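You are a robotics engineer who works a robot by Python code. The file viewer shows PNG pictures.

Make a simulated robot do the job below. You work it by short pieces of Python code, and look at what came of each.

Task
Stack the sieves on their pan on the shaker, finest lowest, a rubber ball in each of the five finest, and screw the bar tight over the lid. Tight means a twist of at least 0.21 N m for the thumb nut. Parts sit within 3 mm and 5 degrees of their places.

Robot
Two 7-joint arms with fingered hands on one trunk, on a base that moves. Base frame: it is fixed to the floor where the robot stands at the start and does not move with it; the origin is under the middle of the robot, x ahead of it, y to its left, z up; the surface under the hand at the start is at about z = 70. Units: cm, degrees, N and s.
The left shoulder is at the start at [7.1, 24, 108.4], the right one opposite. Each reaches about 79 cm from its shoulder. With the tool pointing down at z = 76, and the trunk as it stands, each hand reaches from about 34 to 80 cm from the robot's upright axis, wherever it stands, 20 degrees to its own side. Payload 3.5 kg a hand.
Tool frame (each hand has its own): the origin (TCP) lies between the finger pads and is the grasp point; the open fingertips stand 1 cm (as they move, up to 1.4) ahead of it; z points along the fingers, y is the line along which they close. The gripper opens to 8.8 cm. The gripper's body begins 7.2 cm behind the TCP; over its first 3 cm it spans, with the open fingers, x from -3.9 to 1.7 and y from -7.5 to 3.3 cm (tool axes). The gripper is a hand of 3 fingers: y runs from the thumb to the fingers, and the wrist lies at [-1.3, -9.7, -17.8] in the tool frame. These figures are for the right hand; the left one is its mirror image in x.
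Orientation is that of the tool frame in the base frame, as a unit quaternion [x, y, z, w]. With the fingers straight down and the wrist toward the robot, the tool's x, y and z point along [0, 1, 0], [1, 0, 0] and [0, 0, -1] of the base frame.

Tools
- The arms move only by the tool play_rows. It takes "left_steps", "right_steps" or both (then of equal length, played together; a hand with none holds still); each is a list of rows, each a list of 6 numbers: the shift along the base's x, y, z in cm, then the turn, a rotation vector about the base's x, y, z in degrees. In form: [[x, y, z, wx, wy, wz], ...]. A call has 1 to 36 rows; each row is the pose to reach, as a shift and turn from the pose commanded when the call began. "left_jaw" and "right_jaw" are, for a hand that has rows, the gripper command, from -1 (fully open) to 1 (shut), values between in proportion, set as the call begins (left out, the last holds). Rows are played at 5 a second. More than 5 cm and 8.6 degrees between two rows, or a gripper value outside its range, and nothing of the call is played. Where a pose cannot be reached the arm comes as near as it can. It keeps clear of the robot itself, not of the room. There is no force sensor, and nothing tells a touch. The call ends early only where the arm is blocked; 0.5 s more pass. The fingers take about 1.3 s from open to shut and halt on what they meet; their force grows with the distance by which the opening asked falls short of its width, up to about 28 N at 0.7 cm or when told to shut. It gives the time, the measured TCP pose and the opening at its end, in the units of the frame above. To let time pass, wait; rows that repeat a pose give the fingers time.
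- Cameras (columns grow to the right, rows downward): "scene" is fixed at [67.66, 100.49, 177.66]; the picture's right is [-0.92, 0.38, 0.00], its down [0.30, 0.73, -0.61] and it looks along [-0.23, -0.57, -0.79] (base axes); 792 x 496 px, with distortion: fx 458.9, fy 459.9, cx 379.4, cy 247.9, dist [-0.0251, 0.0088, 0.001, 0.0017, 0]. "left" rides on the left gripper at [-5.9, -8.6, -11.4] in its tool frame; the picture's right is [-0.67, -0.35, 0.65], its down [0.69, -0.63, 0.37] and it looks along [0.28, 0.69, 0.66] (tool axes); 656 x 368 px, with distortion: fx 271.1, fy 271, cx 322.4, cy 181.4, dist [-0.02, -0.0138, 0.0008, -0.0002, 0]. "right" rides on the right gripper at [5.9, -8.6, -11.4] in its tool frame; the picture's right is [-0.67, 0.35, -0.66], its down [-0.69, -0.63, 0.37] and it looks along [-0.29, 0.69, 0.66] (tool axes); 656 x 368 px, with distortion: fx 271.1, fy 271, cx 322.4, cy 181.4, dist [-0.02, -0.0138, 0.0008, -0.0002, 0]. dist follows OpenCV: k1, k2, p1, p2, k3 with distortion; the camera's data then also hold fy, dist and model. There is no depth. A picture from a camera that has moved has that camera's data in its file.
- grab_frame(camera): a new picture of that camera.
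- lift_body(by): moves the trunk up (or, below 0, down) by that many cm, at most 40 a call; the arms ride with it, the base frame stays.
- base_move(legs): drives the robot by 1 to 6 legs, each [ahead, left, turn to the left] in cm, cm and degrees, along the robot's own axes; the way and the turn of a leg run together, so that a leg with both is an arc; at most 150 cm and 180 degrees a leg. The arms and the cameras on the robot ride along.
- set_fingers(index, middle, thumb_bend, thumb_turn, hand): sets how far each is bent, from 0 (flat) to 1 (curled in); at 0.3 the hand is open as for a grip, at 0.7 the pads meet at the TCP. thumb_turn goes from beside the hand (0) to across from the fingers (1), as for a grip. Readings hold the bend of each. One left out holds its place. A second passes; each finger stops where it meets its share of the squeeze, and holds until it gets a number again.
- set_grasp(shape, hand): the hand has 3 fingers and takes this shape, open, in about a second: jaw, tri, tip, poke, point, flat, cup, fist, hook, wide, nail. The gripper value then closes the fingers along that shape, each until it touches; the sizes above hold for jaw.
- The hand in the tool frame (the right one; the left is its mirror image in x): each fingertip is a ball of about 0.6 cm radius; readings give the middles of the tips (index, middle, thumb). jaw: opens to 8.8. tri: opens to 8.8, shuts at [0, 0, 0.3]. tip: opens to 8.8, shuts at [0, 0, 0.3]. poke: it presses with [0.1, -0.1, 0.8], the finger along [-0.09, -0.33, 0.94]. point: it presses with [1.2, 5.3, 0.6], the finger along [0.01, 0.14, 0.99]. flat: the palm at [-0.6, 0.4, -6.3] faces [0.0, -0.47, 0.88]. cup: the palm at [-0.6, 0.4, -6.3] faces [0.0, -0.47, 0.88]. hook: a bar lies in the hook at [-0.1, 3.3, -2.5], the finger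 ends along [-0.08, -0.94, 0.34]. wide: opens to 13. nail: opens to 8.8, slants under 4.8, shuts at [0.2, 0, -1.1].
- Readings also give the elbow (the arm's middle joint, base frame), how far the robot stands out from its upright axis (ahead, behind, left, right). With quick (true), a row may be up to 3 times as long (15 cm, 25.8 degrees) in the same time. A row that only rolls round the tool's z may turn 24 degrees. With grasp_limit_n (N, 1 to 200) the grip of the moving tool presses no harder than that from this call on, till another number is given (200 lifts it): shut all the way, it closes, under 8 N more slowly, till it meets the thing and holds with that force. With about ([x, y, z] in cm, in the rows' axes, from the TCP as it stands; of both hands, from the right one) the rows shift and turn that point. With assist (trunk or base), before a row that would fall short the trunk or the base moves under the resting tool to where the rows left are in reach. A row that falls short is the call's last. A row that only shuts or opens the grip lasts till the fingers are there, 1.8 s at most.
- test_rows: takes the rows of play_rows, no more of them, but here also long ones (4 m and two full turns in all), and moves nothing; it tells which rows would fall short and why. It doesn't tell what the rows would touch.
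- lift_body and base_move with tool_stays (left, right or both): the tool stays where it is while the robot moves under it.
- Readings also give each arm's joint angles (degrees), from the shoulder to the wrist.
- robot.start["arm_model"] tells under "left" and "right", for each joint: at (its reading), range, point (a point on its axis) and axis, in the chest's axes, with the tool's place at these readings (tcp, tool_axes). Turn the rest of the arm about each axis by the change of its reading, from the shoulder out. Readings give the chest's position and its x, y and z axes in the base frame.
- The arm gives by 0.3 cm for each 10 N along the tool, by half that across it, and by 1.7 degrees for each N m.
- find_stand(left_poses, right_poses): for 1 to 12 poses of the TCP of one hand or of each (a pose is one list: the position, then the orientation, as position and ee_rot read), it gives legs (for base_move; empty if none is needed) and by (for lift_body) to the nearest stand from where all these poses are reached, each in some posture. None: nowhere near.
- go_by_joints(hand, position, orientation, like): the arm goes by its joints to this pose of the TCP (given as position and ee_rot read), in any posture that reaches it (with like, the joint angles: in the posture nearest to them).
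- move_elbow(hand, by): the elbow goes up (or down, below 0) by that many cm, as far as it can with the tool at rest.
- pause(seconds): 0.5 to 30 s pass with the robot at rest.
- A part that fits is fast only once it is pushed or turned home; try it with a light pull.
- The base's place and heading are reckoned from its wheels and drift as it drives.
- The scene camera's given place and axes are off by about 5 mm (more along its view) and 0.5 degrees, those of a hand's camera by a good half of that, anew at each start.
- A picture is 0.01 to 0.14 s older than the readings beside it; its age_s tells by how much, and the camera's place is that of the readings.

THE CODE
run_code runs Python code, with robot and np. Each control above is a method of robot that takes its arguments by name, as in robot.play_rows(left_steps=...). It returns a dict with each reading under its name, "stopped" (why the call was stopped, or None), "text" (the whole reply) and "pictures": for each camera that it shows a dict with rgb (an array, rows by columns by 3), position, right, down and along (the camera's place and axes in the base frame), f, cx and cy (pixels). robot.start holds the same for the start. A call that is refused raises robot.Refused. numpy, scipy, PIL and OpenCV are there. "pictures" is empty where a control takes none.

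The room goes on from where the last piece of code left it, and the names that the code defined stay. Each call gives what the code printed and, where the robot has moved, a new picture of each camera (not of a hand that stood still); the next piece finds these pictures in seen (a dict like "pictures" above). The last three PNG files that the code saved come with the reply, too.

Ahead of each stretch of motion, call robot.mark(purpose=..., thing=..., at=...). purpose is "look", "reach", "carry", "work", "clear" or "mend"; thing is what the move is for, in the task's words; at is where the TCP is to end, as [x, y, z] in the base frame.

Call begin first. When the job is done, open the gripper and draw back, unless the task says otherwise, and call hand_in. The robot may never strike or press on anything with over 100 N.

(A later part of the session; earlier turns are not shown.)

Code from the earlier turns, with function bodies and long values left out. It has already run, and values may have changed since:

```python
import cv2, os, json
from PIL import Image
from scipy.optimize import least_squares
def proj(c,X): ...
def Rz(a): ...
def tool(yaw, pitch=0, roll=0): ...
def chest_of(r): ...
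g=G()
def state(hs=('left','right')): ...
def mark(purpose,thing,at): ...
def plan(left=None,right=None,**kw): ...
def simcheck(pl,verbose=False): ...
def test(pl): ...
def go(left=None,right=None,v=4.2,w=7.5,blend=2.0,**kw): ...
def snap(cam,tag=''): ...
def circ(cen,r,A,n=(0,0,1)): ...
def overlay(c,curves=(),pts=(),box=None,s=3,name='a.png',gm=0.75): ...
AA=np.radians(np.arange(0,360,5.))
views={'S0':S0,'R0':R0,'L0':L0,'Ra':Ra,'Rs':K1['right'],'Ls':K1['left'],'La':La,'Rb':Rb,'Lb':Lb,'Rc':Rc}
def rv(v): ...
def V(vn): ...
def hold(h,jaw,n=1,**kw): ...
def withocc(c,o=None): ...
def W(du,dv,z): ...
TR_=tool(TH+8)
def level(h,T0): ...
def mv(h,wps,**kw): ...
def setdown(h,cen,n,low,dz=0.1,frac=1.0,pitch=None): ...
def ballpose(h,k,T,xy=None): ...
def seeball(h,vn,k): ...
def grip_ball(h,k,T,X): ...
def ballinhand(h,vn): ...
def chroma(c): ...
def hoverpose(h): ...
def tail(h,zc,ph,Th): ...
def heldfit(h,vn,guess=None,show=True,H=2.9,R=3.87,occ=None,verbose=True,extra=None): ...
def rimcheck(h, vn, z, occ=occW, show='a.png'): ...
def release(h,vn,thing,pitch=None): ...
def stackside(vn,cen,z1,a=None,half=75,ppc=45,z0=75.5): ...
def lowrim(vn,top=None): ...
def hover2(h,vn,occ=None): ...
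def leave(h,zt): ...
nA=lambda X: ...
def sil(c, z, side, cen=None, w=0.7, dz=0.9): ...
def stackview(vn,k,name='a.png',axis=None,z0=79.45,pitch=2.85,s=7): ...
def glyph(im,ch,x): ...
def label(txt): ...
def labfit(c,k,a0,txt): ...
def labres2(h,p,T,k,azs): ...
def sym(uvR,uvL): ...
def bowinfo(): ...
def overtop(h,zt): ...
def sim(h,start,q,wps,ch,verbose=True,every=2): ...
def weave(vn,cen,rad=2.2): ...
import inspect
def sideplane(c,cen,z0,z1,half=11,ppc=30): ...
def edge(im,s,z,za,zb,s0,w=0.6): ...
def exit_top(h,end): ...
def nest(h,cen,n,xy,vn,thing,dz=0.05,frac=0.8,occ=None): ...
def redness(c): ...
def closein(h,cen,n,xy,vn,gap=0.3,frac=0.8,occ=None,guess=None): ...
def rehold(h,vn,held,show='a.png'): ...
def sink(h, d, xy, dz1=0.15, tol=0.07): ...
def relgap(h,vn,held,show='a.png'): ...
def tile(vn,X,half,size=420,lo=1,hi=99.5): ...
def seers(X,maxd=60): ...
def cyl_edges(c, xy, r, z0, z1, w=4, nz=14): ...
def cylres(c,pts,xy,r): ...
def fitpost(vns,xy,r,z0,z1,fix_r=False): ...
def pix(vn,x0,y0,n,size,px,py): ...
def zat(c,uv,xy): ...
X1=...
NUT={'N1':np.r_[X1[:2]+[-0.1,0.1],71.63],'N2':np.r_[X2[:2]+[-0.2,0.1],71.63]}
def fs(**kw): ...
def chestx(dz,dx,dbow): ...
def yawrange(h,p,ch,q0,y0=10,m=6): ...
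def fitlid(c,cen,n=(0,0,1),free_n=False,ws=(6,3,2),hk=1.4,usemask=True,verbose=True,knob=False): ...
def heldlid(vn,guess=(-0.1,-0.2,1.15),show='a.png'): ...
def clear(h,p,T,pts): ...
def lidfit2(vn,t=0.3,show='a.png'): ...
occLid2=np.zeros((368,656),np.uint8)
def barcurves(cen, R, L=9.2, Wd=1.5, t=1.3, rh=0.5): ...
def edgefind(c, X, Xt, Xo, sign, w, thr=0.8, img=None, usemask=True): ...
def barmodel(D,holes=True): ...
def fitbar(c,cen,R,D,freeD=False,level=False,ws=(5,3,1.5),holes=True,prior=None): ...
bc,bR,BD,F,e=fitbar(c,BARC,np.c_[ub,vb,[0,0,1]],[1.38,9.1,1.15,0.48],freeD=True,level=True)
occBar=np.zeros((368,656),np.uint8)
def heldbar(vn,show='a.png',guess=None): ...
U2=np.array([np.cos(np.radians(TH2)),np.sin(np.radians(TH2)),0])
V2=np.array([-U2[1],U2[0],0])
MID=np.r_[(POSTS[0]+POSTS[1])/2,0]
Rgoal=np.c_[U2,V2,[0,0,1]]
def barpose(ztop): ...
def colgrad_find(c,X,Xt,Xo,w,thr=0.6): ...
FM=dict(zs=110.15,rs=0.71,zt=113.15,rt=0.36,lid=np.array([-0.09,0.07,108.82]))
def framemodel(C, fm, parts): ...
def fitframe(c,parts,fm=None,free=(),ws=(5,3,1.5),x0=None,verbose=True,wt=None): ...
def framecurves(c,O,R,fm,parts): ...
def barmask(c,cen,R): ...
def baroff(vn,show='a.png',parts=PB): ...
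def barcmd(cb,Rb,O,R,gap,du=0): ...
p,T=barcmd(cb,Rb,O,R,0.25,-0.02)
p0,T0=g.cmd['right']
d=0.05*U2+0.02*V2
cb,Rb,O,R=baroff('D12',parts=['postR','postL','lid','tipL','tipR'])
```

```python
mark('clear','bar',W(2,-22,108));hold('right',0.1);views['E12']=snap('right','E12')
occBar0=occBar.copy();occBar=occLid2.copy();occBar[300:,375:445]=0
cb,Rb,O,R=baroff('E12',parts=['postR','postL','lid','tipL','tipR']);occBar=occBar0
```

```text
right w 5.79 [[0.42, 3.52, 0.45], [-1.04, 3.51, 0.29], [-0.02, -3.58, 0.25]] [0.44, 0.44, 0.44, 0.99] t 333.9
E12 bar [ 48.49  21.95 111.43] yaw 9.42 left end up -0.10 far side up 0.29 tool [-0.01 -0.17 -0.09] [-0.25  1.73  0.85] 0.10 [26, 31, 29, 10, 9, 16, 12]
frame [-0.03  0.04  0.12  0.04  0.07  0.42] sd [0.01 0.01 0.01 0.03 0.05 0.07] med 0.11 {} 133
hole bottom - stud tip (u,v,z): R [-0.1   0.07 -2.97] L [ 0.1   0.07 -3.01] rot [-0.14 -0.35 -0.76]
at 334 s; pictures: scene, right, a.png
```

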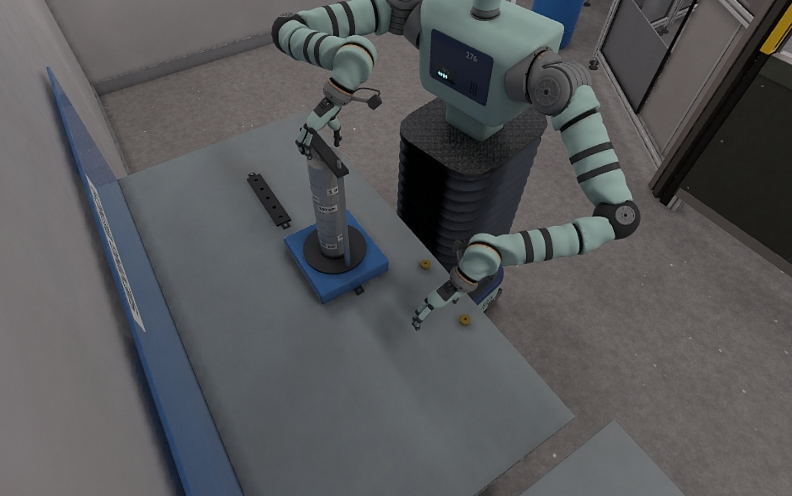

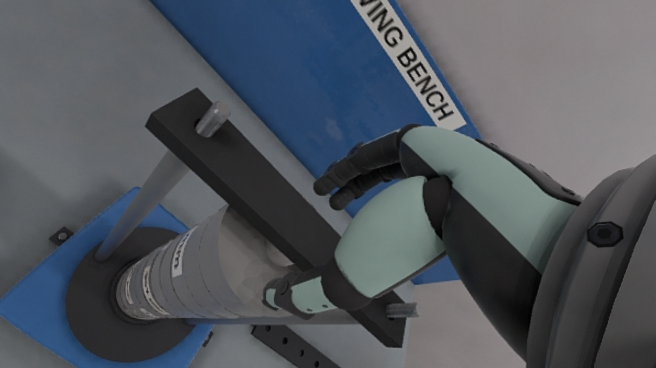

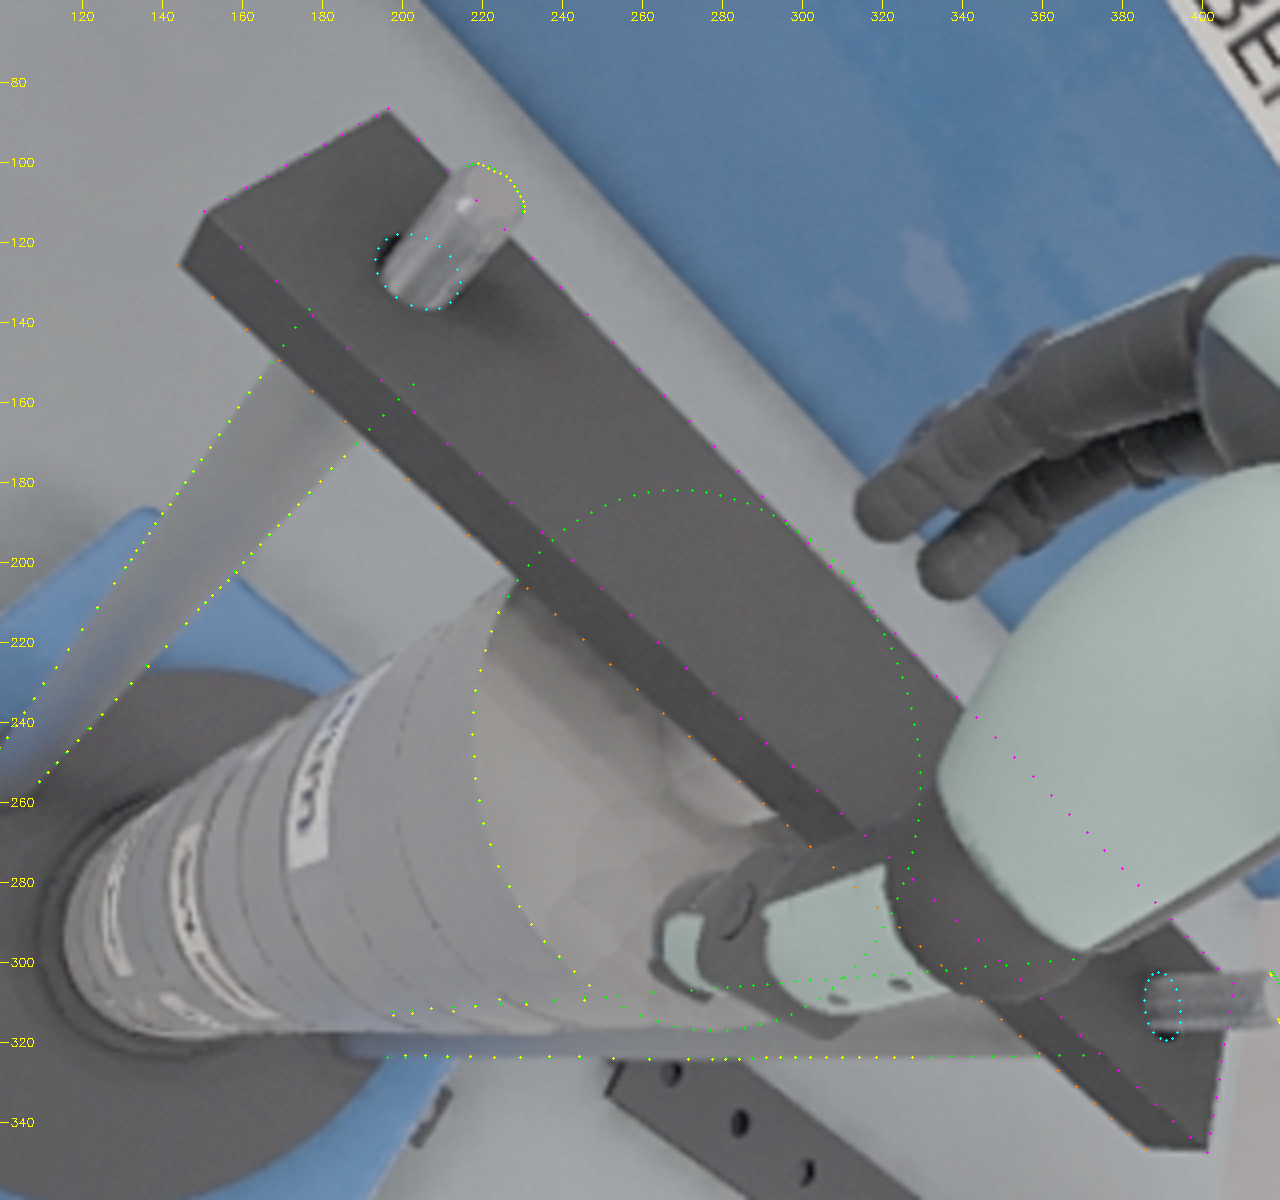

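```python
p0=g.cmd['right'][0]
mv('right',[(np.r_[p0[:2],114.5],None,2.5),(W(0.3,-3,116),TR_),(W(1,-11,116.5),TR_),(W(4,-25,108),TR_)])
Tn=tool(15);pgn=np.r_[NUT['N2'][:2],75.2];mark('reach','thumb nut',np.r_[NUT['N2'][:2],71.25])
mv('left',[(pgn+[1,0,2],Tn),(pgn,Tn,2)],jaw=0.15);state()
views['L_N2']=snap('left','L_N2')
Image.fromarray(tile('L_N2',NUT['N2']-[0,0,0.6],3,900)).save('a.png')
```

```text
right rows 11 post clr 3.6@4 zmin 106.7 err 0.0 margin 20 q [  36.   66.  -12.  122.   92. -113.   83.] elb [ 37. -30. 113.]
left rows 6 post clr 24.7@0 zmin 73.9 err 0.0 margin 33 q [ -3.  59. -32. 109.  30. -46.  57.] elb [-12.  57. 105.]
left [23.79 54.24 75.4 ] w 5.51 q [ -3.  59. -31. 110.  30. -47.  57.] elb [-12.  57. 105.]  err [ 0.08 -0.19  0.2 ] [-0.18  0.14 -0.05]
right [ 56.95  -2.2  108.22] w 5.85 q [  35.   64.  -10.  122.   93. -115.   82.] elb [ 37. -29. 113.]  err [ 0.11 -0.12  0.22] [-0.35  0.11  0.23]
t 338.7 chest [1.8, 10.18, 121.83] base [2.42, 9.93, 20.6]
at 339 s; pictures: scene, right, left, a.png
```

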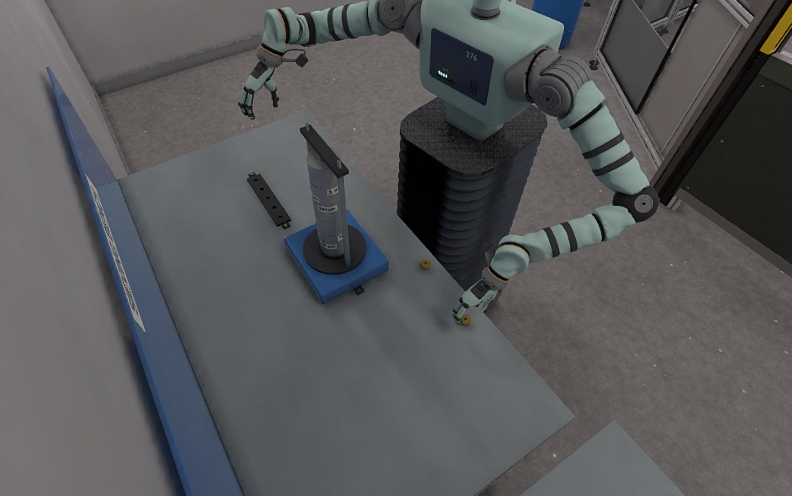

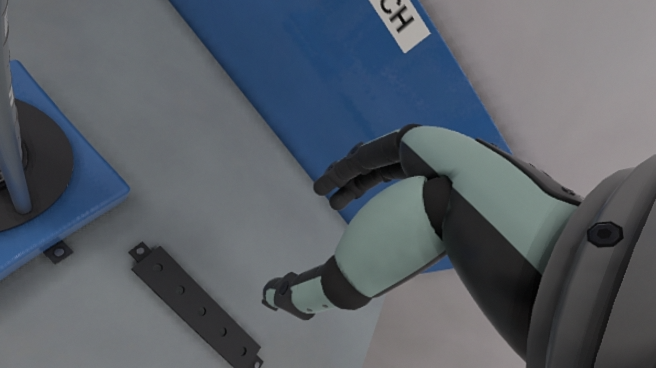

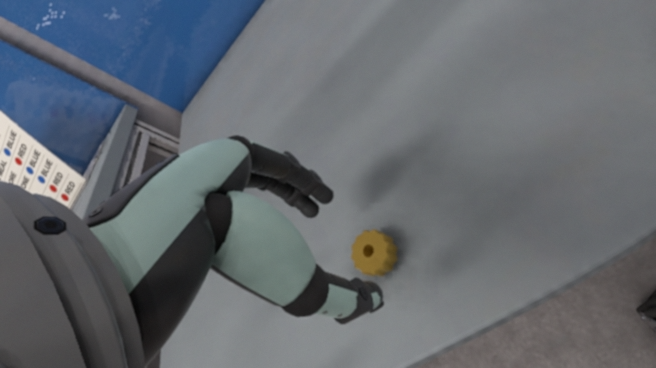

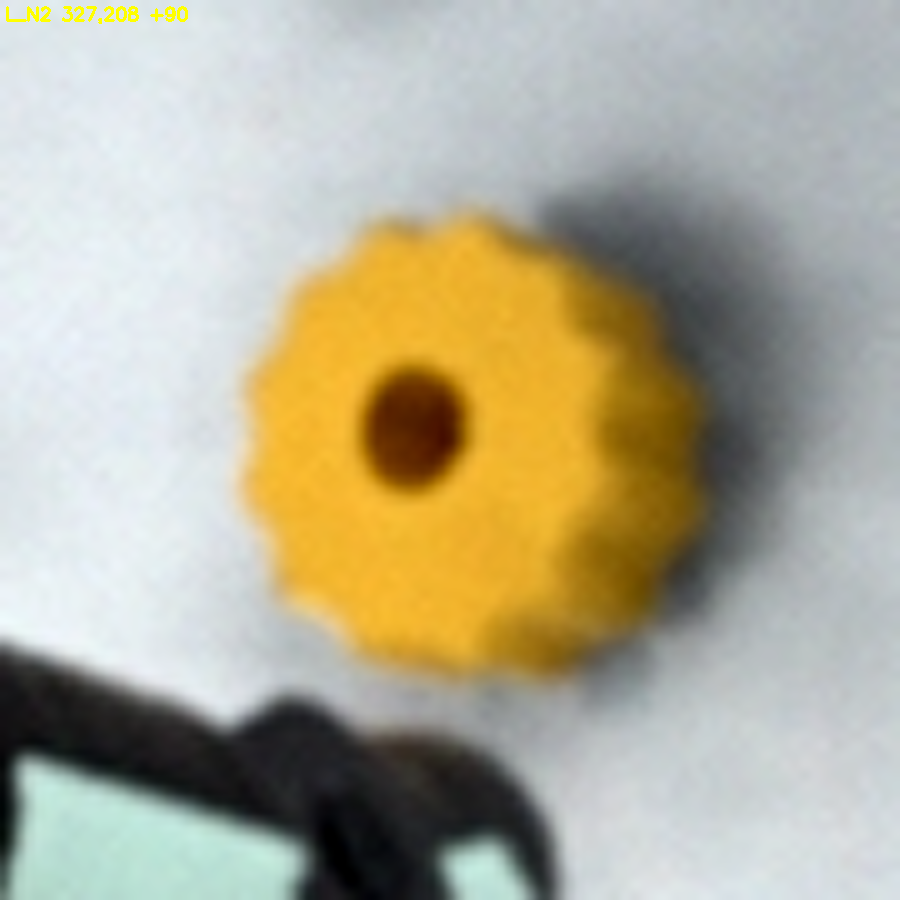

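```python
def yel(c):
    if 'yel' not in c:f=c['rgb'].astype(np.float32);c['yel']=(f[...,0]+f[...,1])/2-f[...,2]
    return c['yel']
def star(A,ph,r1,r2,N=12):
    t=((A-ph)*N/(2*np.pi))%1;return r2+(r1-r2)*np.abs(2*t-1)
def nutmodel(C,ph,D):
    # nut frame: origin top centre, z up. C camera in that frame
    r1,r2,H,rh=D;a0=np.arctan2(C[1],C[0]);out={}
    def ring(A,z,rf):
        f=lambda A,dr:np.c_[(rf(A)+dr)*np.cos(A),(rf(A)+dr)*np.sin(A),z+0*A];X=f(A,0);return X,X+0.01*np.c_[-np.sin(A),np.cos(A),0*A],f(A,0.01)
    rs=lambda A:(r1+r2)/2+(r1-r2)/2*np.cos(12*(A-ph))
    out['far']=ring(a0+np.radians(np.arange(92,269,3.)),0,rs);out['bot']=ring(a0+np.radians(np.arange(-75,76,3.)),-H,rs);out['near']=ring(a0+np.radians(np.arange(-60,61,4.)),0,rs)
    out['hole']=ring(np.radians(np.arange(0,360,15.)),0,lambda A:rh+0*A);return out
def fitnut(c,cen,R=np.eye(3),ph=None,D=None,freeD=False,tilt=False,fixz=False,ws=(4,2.5,1.5),parts=('far','bot','near','hole'),prior=0.02,hole_w=1.0):
    D=np.array(ND if D is None else D,float);best=None;Y=yel(c)
    for ph0 in (np.radians([0,7.5,15,22.5]) if ph is None else [ph]):
        ce=np.array(cen,float);RR=np.array(R,float);p_=ph0;DD=D.copy()
        for w in ws:
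            C=RR.T@(c['position']-ce);M=nutmodel(C,p_,DD)
            F={k:edgefind(c,*[ce+Z@RR.T for Z in M[k]],1 if k=='hole' else -1,min(w,2.5) if k in('near','hole') else w,thr=2.5,img=Y if k in('far','bot') else c['rgb'][...,0].astype(np.float32)) for k in parts}
            def un(x):return ce+x[:3]*[1,1,not fixz],rv(np.r_[x[3:5]*tilt,0])@RR,p_+np.radians(x[5]),DD+x[6:]*freeD
            def res(x):
                a,b,p2,d=un(x);M=nutmodel(C,p2,d)
                return np.r_[np.concatenate([((proj(c,a+M[k][0][i]@b.T)-P)*N).sum(1)*{'near':0.5,'hole':hole_w}.get(k,1) for k,(i,P,N) in F.items() if len(i)]),x[:3]*0.01,x[3:5]*prior,x[5:]*0.005]
            s=least_squares(res,np.zeros(10),loss='cauchy',f_scale=0.35);ce,RR,p_,DD=un(s.x)
        sc=np.sum(1/(1+(s.fun[:-10]/0.35)**2))
        if best is None or sc>best[0]:best=(sc,ce,RR,p_,DD,F,np.median(np.abs(s.fun[:-10])))
    return best[1:]
def nutshow(c,ce,RR,p_,DD,F,name='a.png',half=45,s=9):
    M=nutmodel(RR.T@(c['position']-ce),p_,DD);u=proj(c,(ce-0.6*RR[:,2])[None])[0].astype(int)
    return overlay(c,[ce+v[0]@RR.T for v in M.values()],[],(u[0]-half,max(u[1]-half,0),u[0]+half,min(u[1]+half,368)),s,name,gm=0.6)
ND=[1.5,1.38,1.5,0.42];ims=[]
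for vn,k in (('L_N2',NUT['N2']),('L_S5',X1),('R_C',X1),('R_A',X1)):
    c=withocc(V(vn),np.zeros((368,656),np.uint8));o=fitnut(c,np.r_[k[:2],71.62],freeD=True,fixz=True);print(vn,o[0],'ph %.1f'%(np.degrees(o[2])%30),o[3],'%.2f'%o[5],[len(f[0]) for f in o[4].values()])
    if vn in('L_N2','R_C'):ims.append(nutshow(c,*o[:5],name=None,half=32,s=10))
Image.fromarray(np.hstack(ims)).save('a.png')
```

```text
L_N2 [23.75 54.39 71.62] ph 9.4 [1.31 1.39 1.23 0.38] 0.15 [59, 51, 27, 24]
L_S5 [25.67 34.1  71.62] ph 21.0 [1.32 1.39 1.23 0.38] 0.12 [59, 51, 31, 24]
R_C [25.52 34.07 71.62] ph 5.5 [1.38 1.32 1.27 0.38] 0.13 [59, 51, 30, 24]
R_A [25.65 34.14 71.62] ph 20.7 [1.32 1.37 1.27 0.38] 0.08 [59, 51, 30, 24]
at 339 s; pictures: a.png
```

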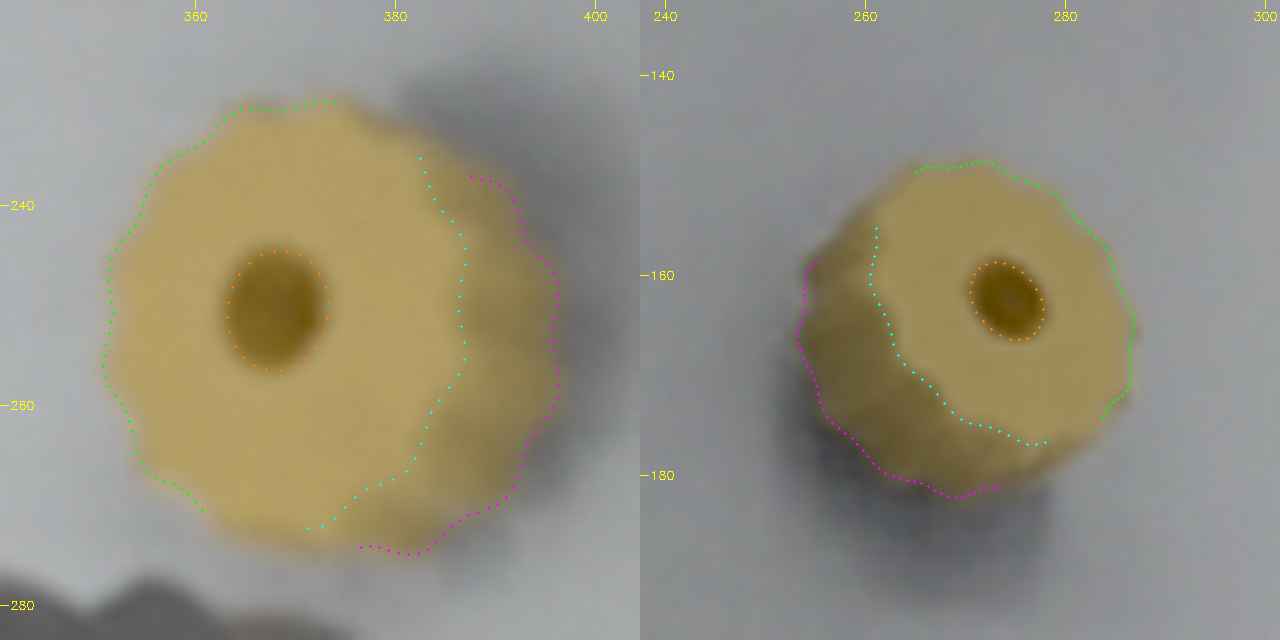

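```python
ND=[1.39,1.315,1.24,0.38]
pn=np.r_[23.75,54.39,71.28]-Tn@np.array([0.12,-0.15,0])
go(left=[(pn+[0,0,1.2],Tn,1.0),(pn,Tn,0.5)],blend=1);state(['left'])
r=hold('left',1,grasp_limit_n=10);views['G_N2']=snap('left','G_N2')
Image.fromarray(tile('G_N2',[23.75,54.39,71.2],3.5,900)).save('a.png')
```

```text
left [24.   54.21 71.27] w 5.54 q [ -2.  54. -34. 102.  26. -41.  54.] elb [-11.  56. 103.]  err [ 0.07 -0.1  -0.01] [-0.18  0.14 -0.05]
t 340.8 chest [1.81, 10.17, 121.82] base [2.42, 9.93, 20.6]
left w 2.17 [[-0.51, 1.48, 0.24], [1.02, 1.57, 0.27], [0.03, -2.14, 0.26]] [0.62, 0.61, 0.58, 1.0] t 342.9
at 343 s; pictures: scene, left, a.png
```

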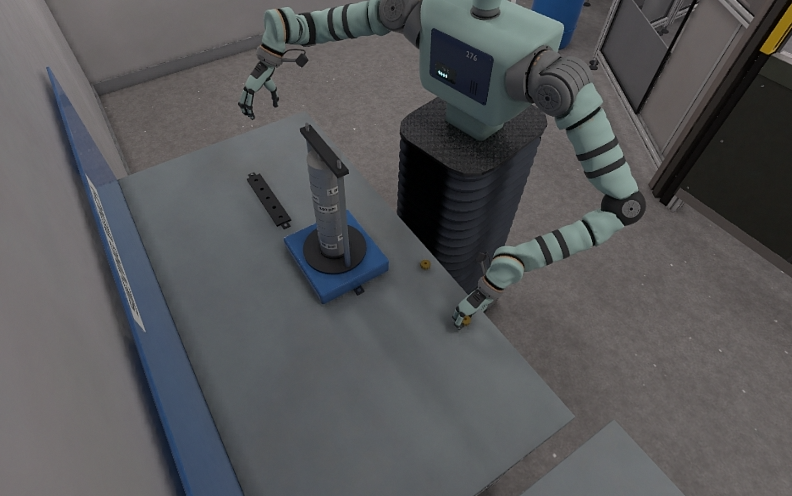

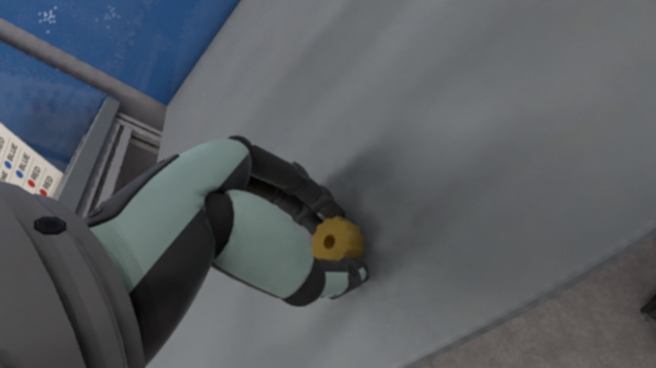

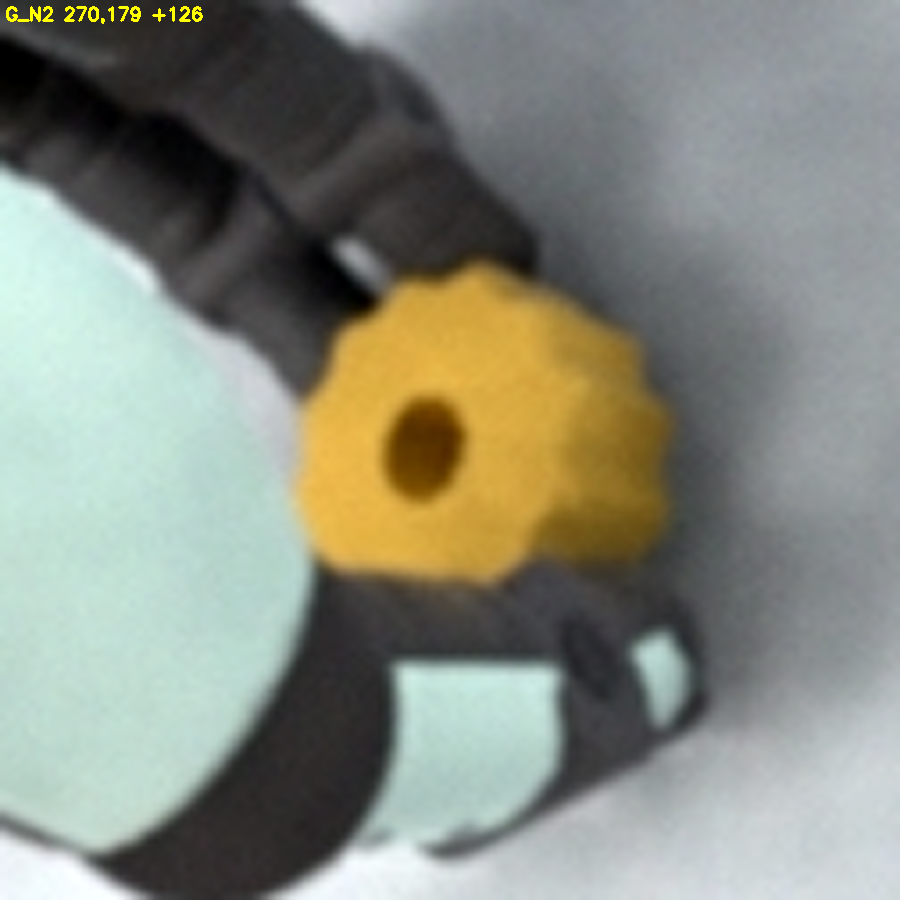

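```python
occNut=np.zeros((368,656),np.uint8)   # in right-camera pixels (mirrored for the left)
cv2.fillPoly(occNut,[np.array([[644.8-x,y] for x,y in [[305,254],[316,254],[337,256],[345,254],[358,257],[372,268],[372,285],[335,302],[295,308],[150,368],[0,368],[0,170],[230,130],[255,160],[250,195],[290,215],[308,232]]]).round().astype(np.int32)],1)
def heldnut(h,vn,guess=None,show='a.png',tilt=True,**kw):
    c=withocc(V(vn),occNut);p,T=c['tp'];lo=np.array([0.12 if h=='left' else -0.12,-0.25,-0.35]) if guess is None else guess
    R0=T@np.diag([1,-1,-1.]);o=fitnut(c,p+T@lo,R0,tilt=tilt,**kw);ce,RR,ph=o[:3]
    g.nut=(T.T@(ce-p),T.T@RR[:,2]);tipdir=RR@[np.cos(ph),np.sin(ph),0]
    print(vn,'nut',ce,'tilt',np.degrees(RR[:2,2]),'tool',g.nut[0],np.degrees(g.nut[1][:2]),'phase tool %.1f world %.1f'%(np.degrees(ph)%30,np.degrees(np.arctan2(tipdir[1],tipdir[0]))%30),'%.2f'%o[5],[len(f[0]) for f in o[4].values()])
    if show:nutshow(c,*o[:5],name=show)
    return o
o=heldnut('left','G_N2',tilt=False);o=heldnut('left','G_N2',show=None)
STUD={'R':MID+[0,0,113.15]-7.5*V2,'L':MID+[0,0,113.15]+7.5*V2}
Ts=tool(48);ph=STUD['L']+[0,0,1.57+0.9]-Ts@g.nut[0]
wL=[(pn+[0,0,3],None,2),(np.array([36.,53,92]),tool(22)),(np.array([44.5,39,113]),tool(38)),(ph+[-0.3,1.5,2.2],Ts),(ph,Ts,1.5)]
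pl=plan(left=wL);simcheck(pl,True);print(test(pl))
ch=chest_of(g.last)
for s_ in 'LR':print(yawrange('left',STUD[s_]+[0,0,0.5],ch,[100,28,-60,100,110,-125,120]))
```

```text
G_N2 nut [23.74 54.41 71.57] tilt [0.1  0.22] tool [ 0.19 -0.17 -0.28] [-0. -0.] phase tool 10.1 world 25.1 0.19 [46, 31, 14, 24]
G_N2 nut [23.68 54.39 71.65] tilt [-1.21  2.94] tool [ 0.19 -0.24 -0.36] [ 2.96 -0.57] phase tool 8.6 world 23.5 0.14 [44, 32, 14, 24]
[23.9 54.3 71.8] [ -2.  54. -34. 102.  27. -42.  54.] [-11.  56. 103.] [29.6 70.5] 0.0
[24.1 54.3 73.3] [ -2.  56. -33. 105.  29. -44.  55.] [-11.  56. 103.] [29.5 72. ] 0.0
[25.2 54.2 76. ] [ -0.  58. -31. 110.  32. -50.  57.] [-11.  57. 104.] [28.9 74.7] 0.0
[27.5 53.9 79.6] [  4.  58. -30. 113.  38. -58.  61.] [ -9.  58. 105.] [27.4 78.3] 0.0
[29.9 53.7 83. ] [  8.  59. -29. 116.  44. -67.  64.] [ -7.  59. 105.] [25.  81.7] 0.0
[32.2 53.4 86.5] [ 14.  58. -28. 118.  50. -75.  68.] [ -5.  59. 106.] [22.7 85.2] 0.0
[34.6 53.1 89.9] [ 20.  58. -28. 118.  56. -83.  72.] [ -2.  60. 106.] [20.4 88.6] 0.0
[36.5 51.9 93.3] [ 27.  56. -28. 119.  61. -93.  78.] [  1.  60. 107.] [17.9 92. ] 0.0
[37.9 49.9 96.7] [  33.   54.  -29.  121.   67. -104.   88.] [  4.  60. 107.] [15.1 95.4] 0.0
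[ 39.3  47.6 100.1] [  41.   51.  -31.  121.   74. -117.   99.] [  8.  59. 108.] [12.1 98.8] 0.0
[ 40.6  45.4 103.5] [  49.   48.  -34.  121.   83. -127.  110.] [ 11.  59. 110.] [  9.5 102.2] 0.0
[ 42.   43.2 106.8] [  58.   46.  -37.  118.   92. -137.  122.] [ 15.  58. 113.] [  8.  105.5] 0.0
[ 43.3  40.9 110.1] [  68.   45.  -42.  115.  102. -143.  133.] [ 18.  57. 117.] [  8.2 108.8] 0.0
[ 44.6  38.3 113. ] [  78.   43.  -47.  111.  110. -146.  143.] [ 21.  55. 121.] [  7.  111.7] 0.0
[ 45.8  35.  115.1] [  88.   40.  -54.  105.  116. -148.  152.] [ 23.  52. 125.] [  4.2 113.8] 0.0
[ 46.9  31.8 116.6] [  95.   35.  -60.   99.  121. -148.  159.] [ 25.  49. 128.] [  3.4 115.3] 0.0
[ 47.4  30.1 116.4] [  97.   32.  -62.   96.  122. -148.  162.] [ 25.  48. 128.] [  3.6 115.1] 0.0
[ 47.5  29.5 115.5] [  97.   31.  -62.   96.  121. -147.  162.] [ 26.  47. 128.] [  3.4 114.2] 0.0
[ 47.6  29.3 115.3] [  97.   31.  -63.   96.  120. -147.  162.] [ 26.  47. 128.] [  3.4 114. ] 0.0
left rows 19 post clr 3.4@18 zmin 70.5 err 0.0 margin 10 q [  97.   31.  -63.   96.  120. -147.  162.] elb [ 26.  47. 128.]
True
([55, -110], [array([ 106.,   32.,  -77.,   95.,  121., -132.,  163.]), array([  83.,   23.,  -36.,   61.,  155., -138.,  -19.])])
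([55, -120], [array([ 114.,    5.,  -77.,   67.,  123., -134.,  165.]), array([ 100.,   -3.,  -32.,   27.,  143., -137.,  -34.])])
at 343 s; pictures: scene, a.png
```

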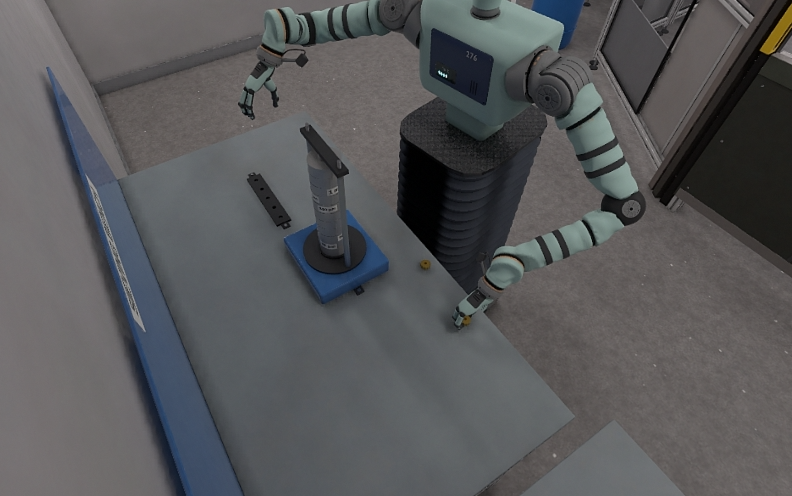

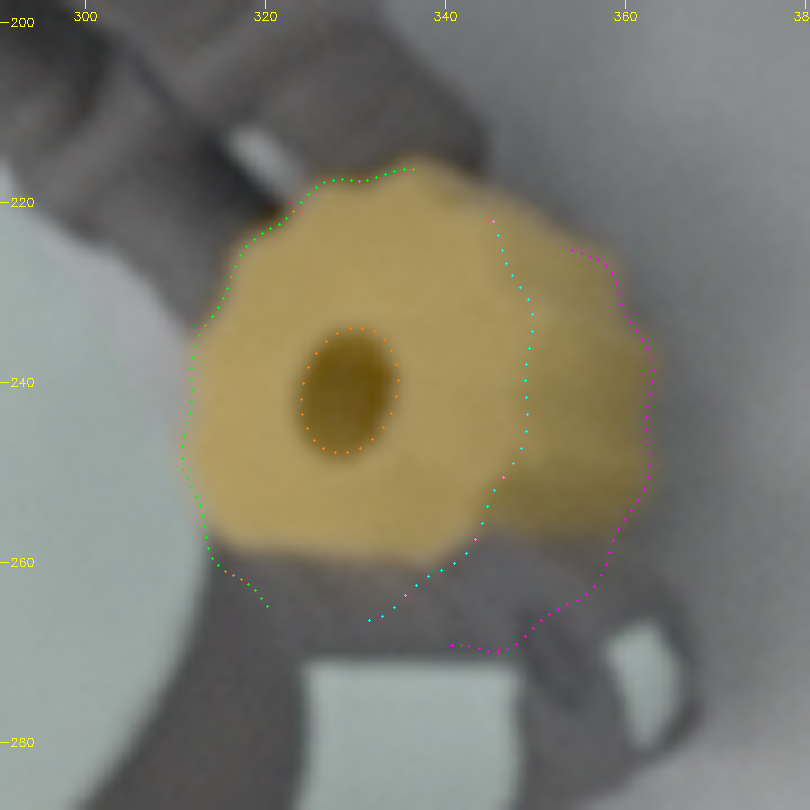

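```python
o=heldnut('left','G_N2',tilt=False,show=None);nutG=g.nut
Ts=tool(42);ph=STUD['L']+[0,0,1.57+0.9]-Ts@g.nut[0];mark('carry','thumb nut',ph-[0,0,1.1])
wL=[(pn+[0,0,3],None,2),(np.array([36.,53,92]),tool(20)),(np.array([44.5,39,113]),tool(32)),(ph+[-0.3,1.5,2.2],Ts),(ph,Ts,1.5)]
mv('left',wL);state(['left']);print(g.last['left_fingertips']);views['HN']=snap('left','HN')
o=heldnut('left','HN',tilt=False,show=None);o=heldnut('left','HN',show=None)
c=V('HN');overlay(c,[STUD['L'][None],circ(STUD['L'],0.4,AA),circ(STUD['L']-[0,0,1.84],0.4,AA)]+barcurves(MID+[0,0,111.31]+0.07*V2,Rz(-0.76)@Rgoal,BD[1],BD[0],BD[2],BD[3]),[],(260,150,520,368),5,'a.png',gm=0.6);
```

```text
G_N2 nut [23.74 54.41 71.57] tilt [0.1  0.22] tool [ 0.19 -0.17 -0.28] [-0. -0.] phase tool 10.1 world 25.1 0.19 [46, 31, 14, 24]
left rows 19 post clr 3.5@18 zmin 70.5 err 0.0 margin 18 q [  95.   32.  -60.   98.  116. -144.  154.] elb [ 26.  48. 127.]
left [ 47.49  29.4  115.28] w 2.2 q [ 100.   35.  -67.  100.  115. -134.  150.] elb [ 25.  49. 129.]  err [-0.03  0.2  -0.06] [-0.15 -0.06 -0.26]
t 347.8 chest [2.05, 9.98, 121.94] base [2.42, 9.93, 20.6]
[[-0.51, 1.36, 0.3], [0.93, 1.46, 0.33], [0.0, -1.98, 0.16]]
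HN nut [ 47.25  29.54 115.46] tilt [-0.01  0.17] tool [ 0.31 -0.06 -0.14] [-0. -0.] phase tool 6.6 world 18.4 0.25 [46, 30, 11, 22]
HN nut [ 47.16  29.44 115.63] tilt [-3.07  3.24] tool [ 0.29 -0.2  -0.31] [ 4.33 -0.23] phase tool 4.5 world 16.3 0.17 [43, 32, 7, 24]
at 348 s; pictures: scene, left, a.png
```

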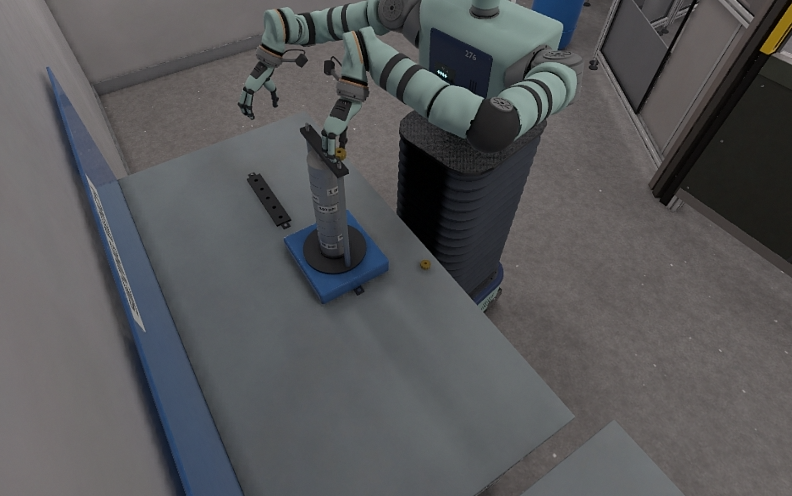

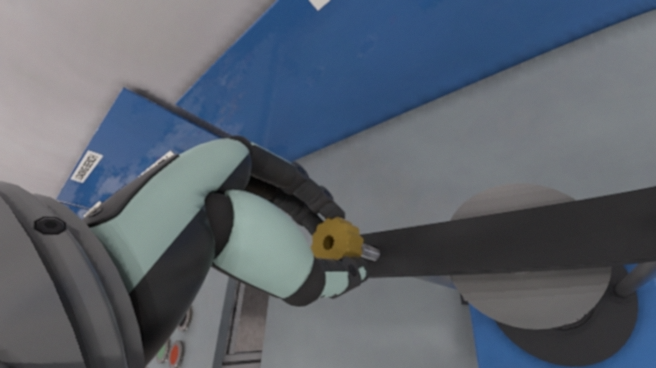

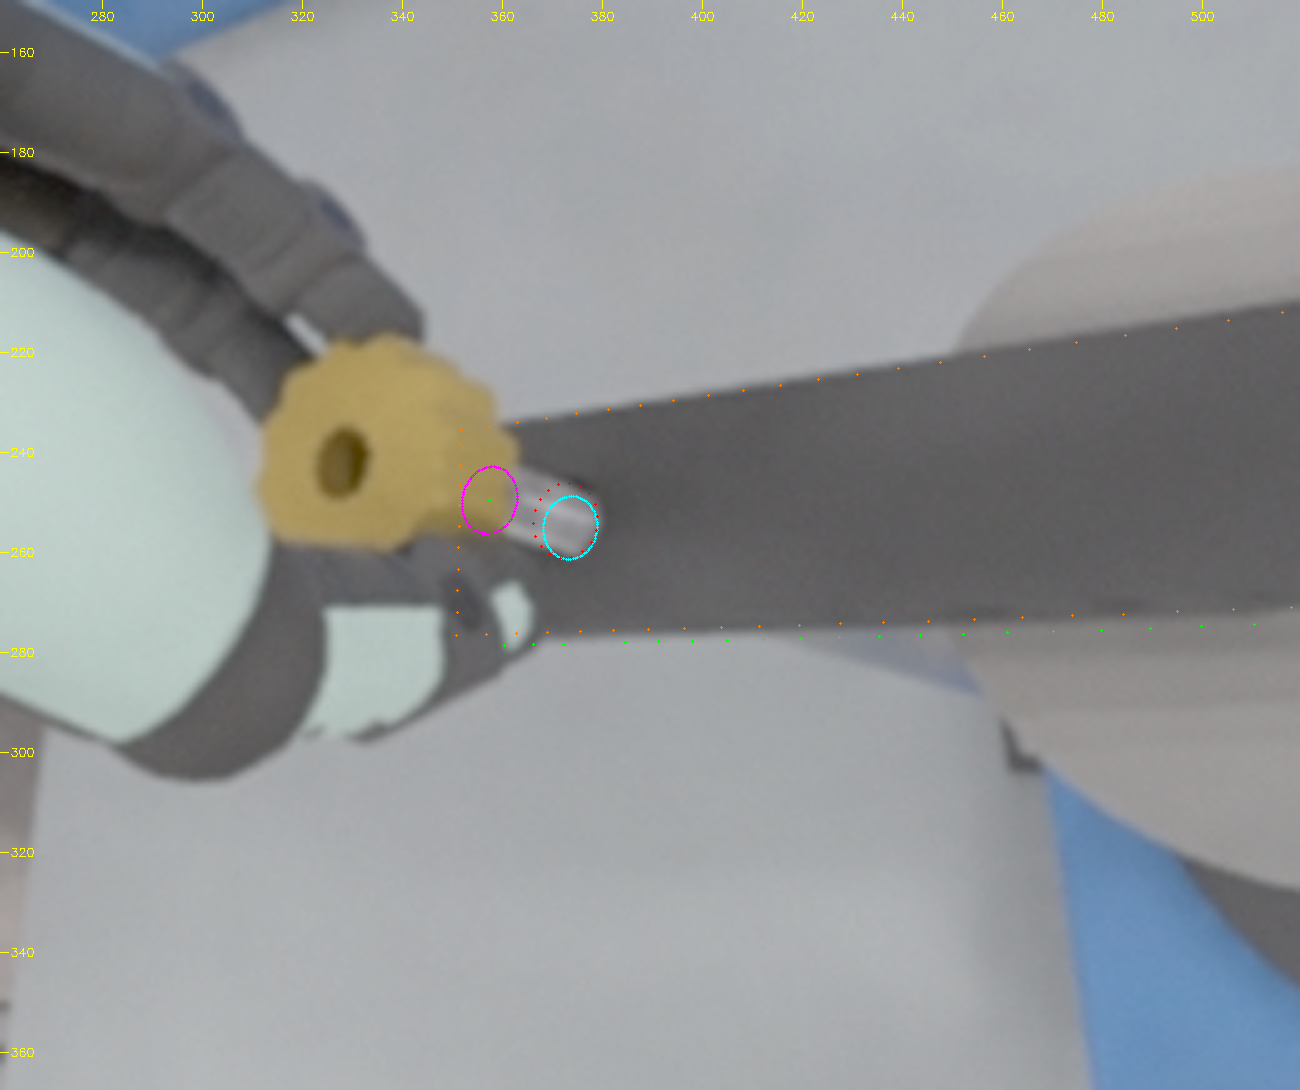

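```python
_fm0=framemodel
FM['bar']=np.array([0.0,0.07,111.31,-0.76])
def framemodel(C,fm,parts):
    out=_fm0(C,fm,parts)
    for nm,v in (('R',-7.5),('L',7.5)):
        d=C[:2]-[0,v];a0=np.arctan2(d[1],d[0]);L=np.linalg.norm(d)
        if 'up'+nm in parts:
            zz=np.linspace(111.45,112.9,12)
            for sg in (1,-1):
                a=a0+sg*np.arccos(0.395/L);e=np.array([np.cos(a),np.sin(a),0]);X=np.c_[0*zz,0*zz+v,zz]+0.395*e;out['stu'+nm+str(sg)]=(X,X+[0,0,0.01],X+0.01*e)
    if 'bar' in parts:
        b=fm['bar'];Rb=Rz(b[3]);cb=b[:3];Cb=Rb.T@(C-cb);s=np.linspace(-0.98,0.98,60);q=np.linspace(-0.8,0.8,8);o=np.ones_like
        for sg in (1,-1):
            z=-BD[2] if sg*Cb[0]>BD[0] else 0;X=np.c_[sg*BD[0]*o(s),BD[1]*s,z*o(s)];out['bars%d'%sg]=tuple(cb+Y@Rb.T for Y in (X,X+[0,0.01,0],X+[sg*0.01,0,0]))
            z=-BD[2] if sg*Cb[1]>BD[1] else 0;X=np.c_[BD[0]*q,sg*BD[1]*o(q),z*o(q)];out['bare%d'%sg]=tuple(cb+Y@Rb.T for Y in (X,X+[0.01,0,0],X+[0,sg*0.01,0]))
    # drop what the bar or the stack hides
    b=fm['bar']
    for k in list(out):
        if k[:3] in('bar','stu','tip'):continue
        X=out[k][0];hid=np.zeros(len(X),bool)
        for z in (b[2],b[2]-BD[2]):
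            Y=C+(X-C)*((z-C[2])/(X[:,2]-C[2]))[:,None];hid|=(np.abs(Y[:,0])<BD[0]+0.25)&(np.abs(Y[:,1])<BD[1]+0.25)
        if k!='lid':
            for f in np.linspace(0.02,0.9,25):
                Y=X+(C-X)*f;hid|=(np.linalg.norm(Y[:,:2],axis=1)<4.25)&(Y[:,2]<108.9)
        if k not in g.hid:g.hid[k]=hid
        out[k]=tuple(Y[~g.hid[k]] for Y in out[k])
        if (~g.hid[k]).sum()==0:del out[k]
    return out
def handmask(c,nutc=None,open_=False):
    m=np.zeros((368,656),np.uint8)
    if open_:cv2.fillPoly(m,[np.array([[305,190],[340,140],[400,115],[656,115],[656,368],[440,368],[440,275],[372,305],[318,322],[255,314],[255,280],[275,268],[320,255],[335,235],[330,215]])],1)
    else:m=occBar0.copy()
    m|=((yel(c)>25) if c['cam']=='right' else np.roll((yel(c)>25)[:,::-1],-10,1)).astype(np.uint8)
    return cv2.dilate(m,np.ones((7,7),np.uint8))
def framefit2(vn,parts,open_=False,show='a.png',free=(),box=None):
    c=V(vn);c=withocc(c,handmask(c,open_=open_));g.hid={}
    O,R,fm,F,x=fitframe(c,parts,free=free,ws=(4,2.5,1.5));print({k:len(f[0]) for k,f in F.items() if len(f[0])})
    if show:overlay(c,framecurves(c,O,R,fm,parts)+[circ(O+R@[0,v,z],0.395,AA) for v in (7.5,-7.5) for z in (111.31,)],[f[1] for f in F.values() if len(f[0])],box or ((290,150,656,368) if c['cam']=='left' else (0,150,366,368)),3.5 if False else 3,show,gm=0.6)
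    return O,R
O,R=framefit2('HN',['postR','postL','upL','lid','bar'])
c=V('HN');p,T=c['tp'];nb=p+T@np.array([0.2,-0.16,1.3]);print('nut bottom - stud tip',R.T@(nb-O)-[0,7.5,113.15])
```

```text
frame [ 0.14 -0.02 -0.12 -0.08 -0.21  0.47] sd [0.01 0.01 0.02 0.06 0.06 0.03] med 0.18 {} 183
{'postR1': 9, 'postR-1': 7, 'postL-1': 8, 'lid': 59, 'stuL1': 10, 'bars1': 46, 'bars-1': 44}
nut bottom - stud tip [-0.05  0.21  1.02]
at 348 s; pictures: a.png
```

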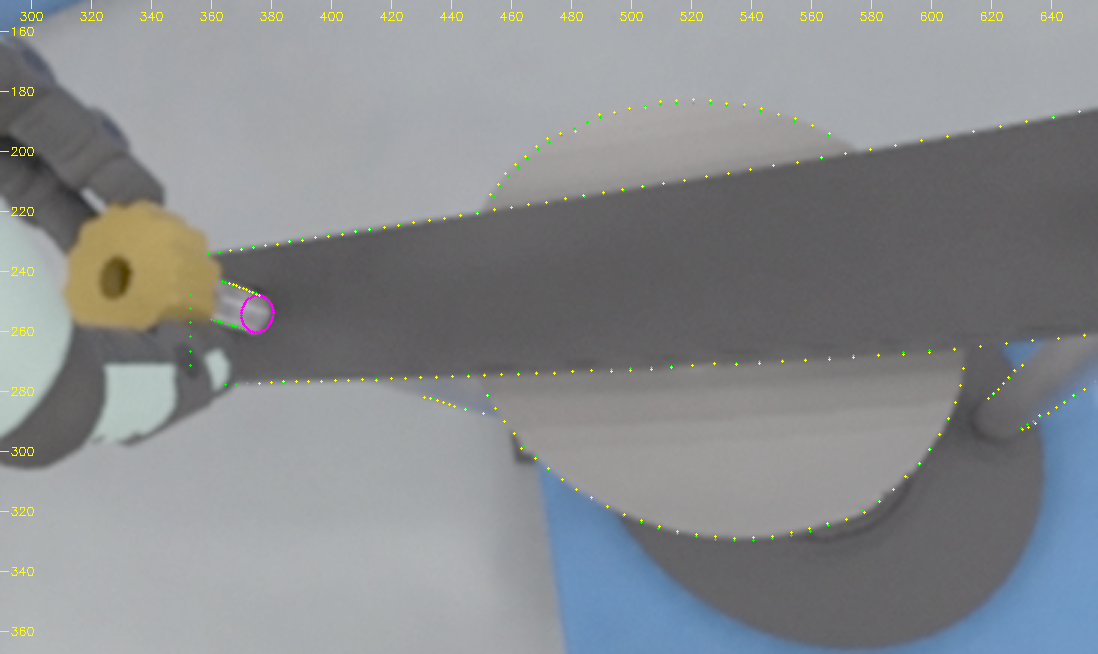

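```python
nb_loc=np.array([0.2,-0.16,1.3]);nn_loc=np.array([np.radians(2.0),0,-1.])
def nutcmd(h,vn,O,R,v,gap,lev=True):
    p,T=V(vn)['tp'];nb=p+T@nb_loc;n=T@nn_loc;n/=np.linalg.norm(n);ax=np.cross(n,R[:,2]);dR=rv(np.degrees(ax)) if lev else np.eye(3)
    p0,T0=g.cmd[h];return O+R@np.array([0,v,113.15+gap])+dR@(p0-nb),dR@T0
p,T=nutcmd('left','HN',O,R,7.5,0.3)
go(left=[(p+[0,0,0.3],T,0.3),(p,T,0.25)],w=1.2,blend=1);state(['left'])
views['HNb']=snap('left','HNb');o=heldnut('left','HNb',show=None)
O,R=framefit2('HNb',['postR','postL','upL','lid','bar'],box=(290,170,520,340))
p,T=V('HNb')['tp'];print('nut bottom - stud tip',R.T@(p+T@nb_loc-O)-[0,7.5,113.15])
```

```text
left [ 47.68  29.1  114.81] w 2.2 q [ 100.   33.  -69.   98.  115. -135.  151.] elb [ 25.  48. 130.]  err [0.05 0.13 0.2 ] [-0.03 -0.19  0.2 ]
t 348.9 chest [2.05, 9.98, 121.94] base [2.42, 9.93, 20.6]
HNb nut [ 47.32  29.08 115.04] tilt [-1.    1.05] tool [ 0.26 -0.23 -0.35] [3.27 0.35] phase tool 4.5 world 16.7 0.16 [44, 31, 8, 24]
frame [-0.03  0.    0.11 -0.94 -1.42  0.22] sd [0.01 0.01 0.02 0.12 0.13 0.04] med 0.20 {} 149
{'postR1': 4, 'postR-1': 6, 'lid': 54, 'bars1': 44, 'bars-1': 41}
nut bottom - stud tip [ 0.19 -0.16  0.28]
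at 349 s; pictures: scene, left, a.png
```

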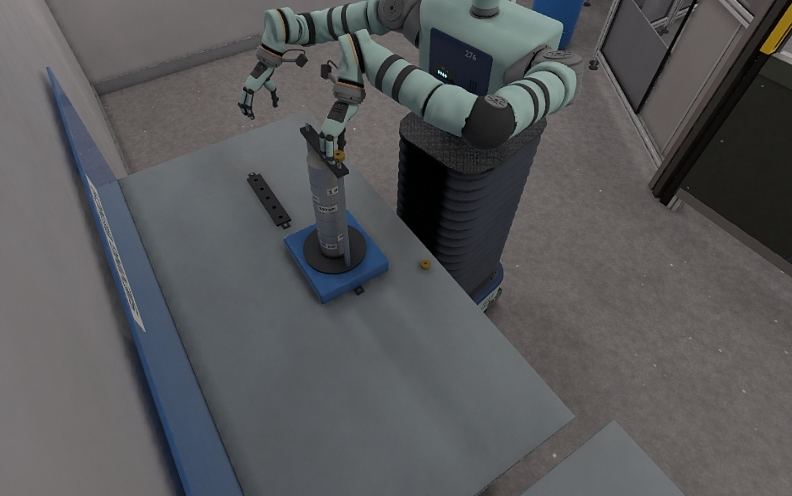

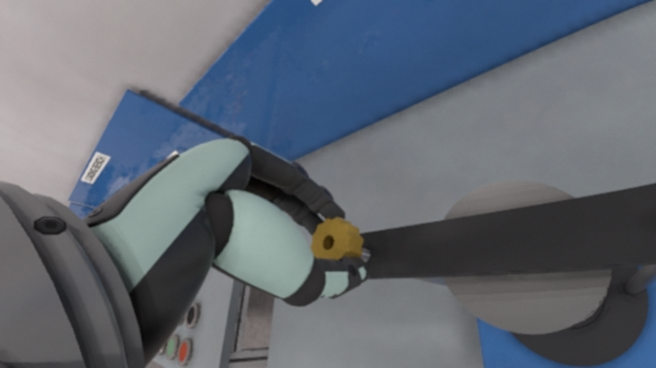

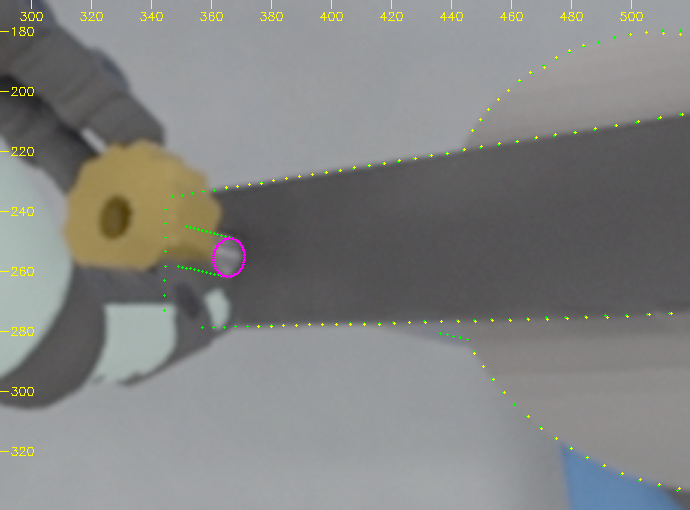

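```python
src=inspect.getsource(fitframe).replace("z[:3]*1.0,z[3:6]*0.3,z[6:]*0.1]","z[:3]*1.0,z[3:6]*0.3,z[6:]*0.1,np.tile((z[3:6]-[0,0,0.35])*[1,1,0.5],g.rotw)]").replace("s.fun[:-6-ny]","s.fun[:-6-ny-3*g.rotw]")
exec(src);g.rotw=60
for vn in ('HN','HNb'):
    O,R=framefit2(vn,['postR','postL','upL','lid','bar'],box=(300,200,400,290),show=None)
    c=V(vn);p,T=c['tp'];print('nut bottom - stud tip',R.T@(p+T@nb_loc-O)-[0,7.5,113.15])
    ims=overlay(c,[circ(O+R@[0,7.5,z],0.395,AA) for z in (111.31,113.15)]+[circ(p+T@nb_loc,0.39,AA)],[],(330,215,390,275),12,'a.png' if vn=='HN' else 'b.png',gm=0.6)
```

```text
frame [ 0.15 -0.02 -0.15  0.01 -0.09  0.48] sd [0.   0.01 0.02 0.03 0.03 0.03] med 0.17 {} 180
{'postR1': 9, 'postR-1': 7, 'postL-1': 8, 'lid': 56, 'stuL1': 10, 'bars1': 46, 'bars-1': 44}
nut bottom - stud tip [-0.06  0.22  1.02]
frame [ 0.03 -0.11  0.05  0.03 -0.09  0.47] sd [0.   0.01 0.02 0.03 0.03 0.03] med 0.22 {} 141
{'postR1': 6, 'postR-1': 6, 'postL-1': 4, 'lid': 43, 'bars1': 43, 'bars-1': 39}
nut bottom - stud tip [ 0.16 -0.01  0.19]
at 349 s; pictures: a.png, b.png
```

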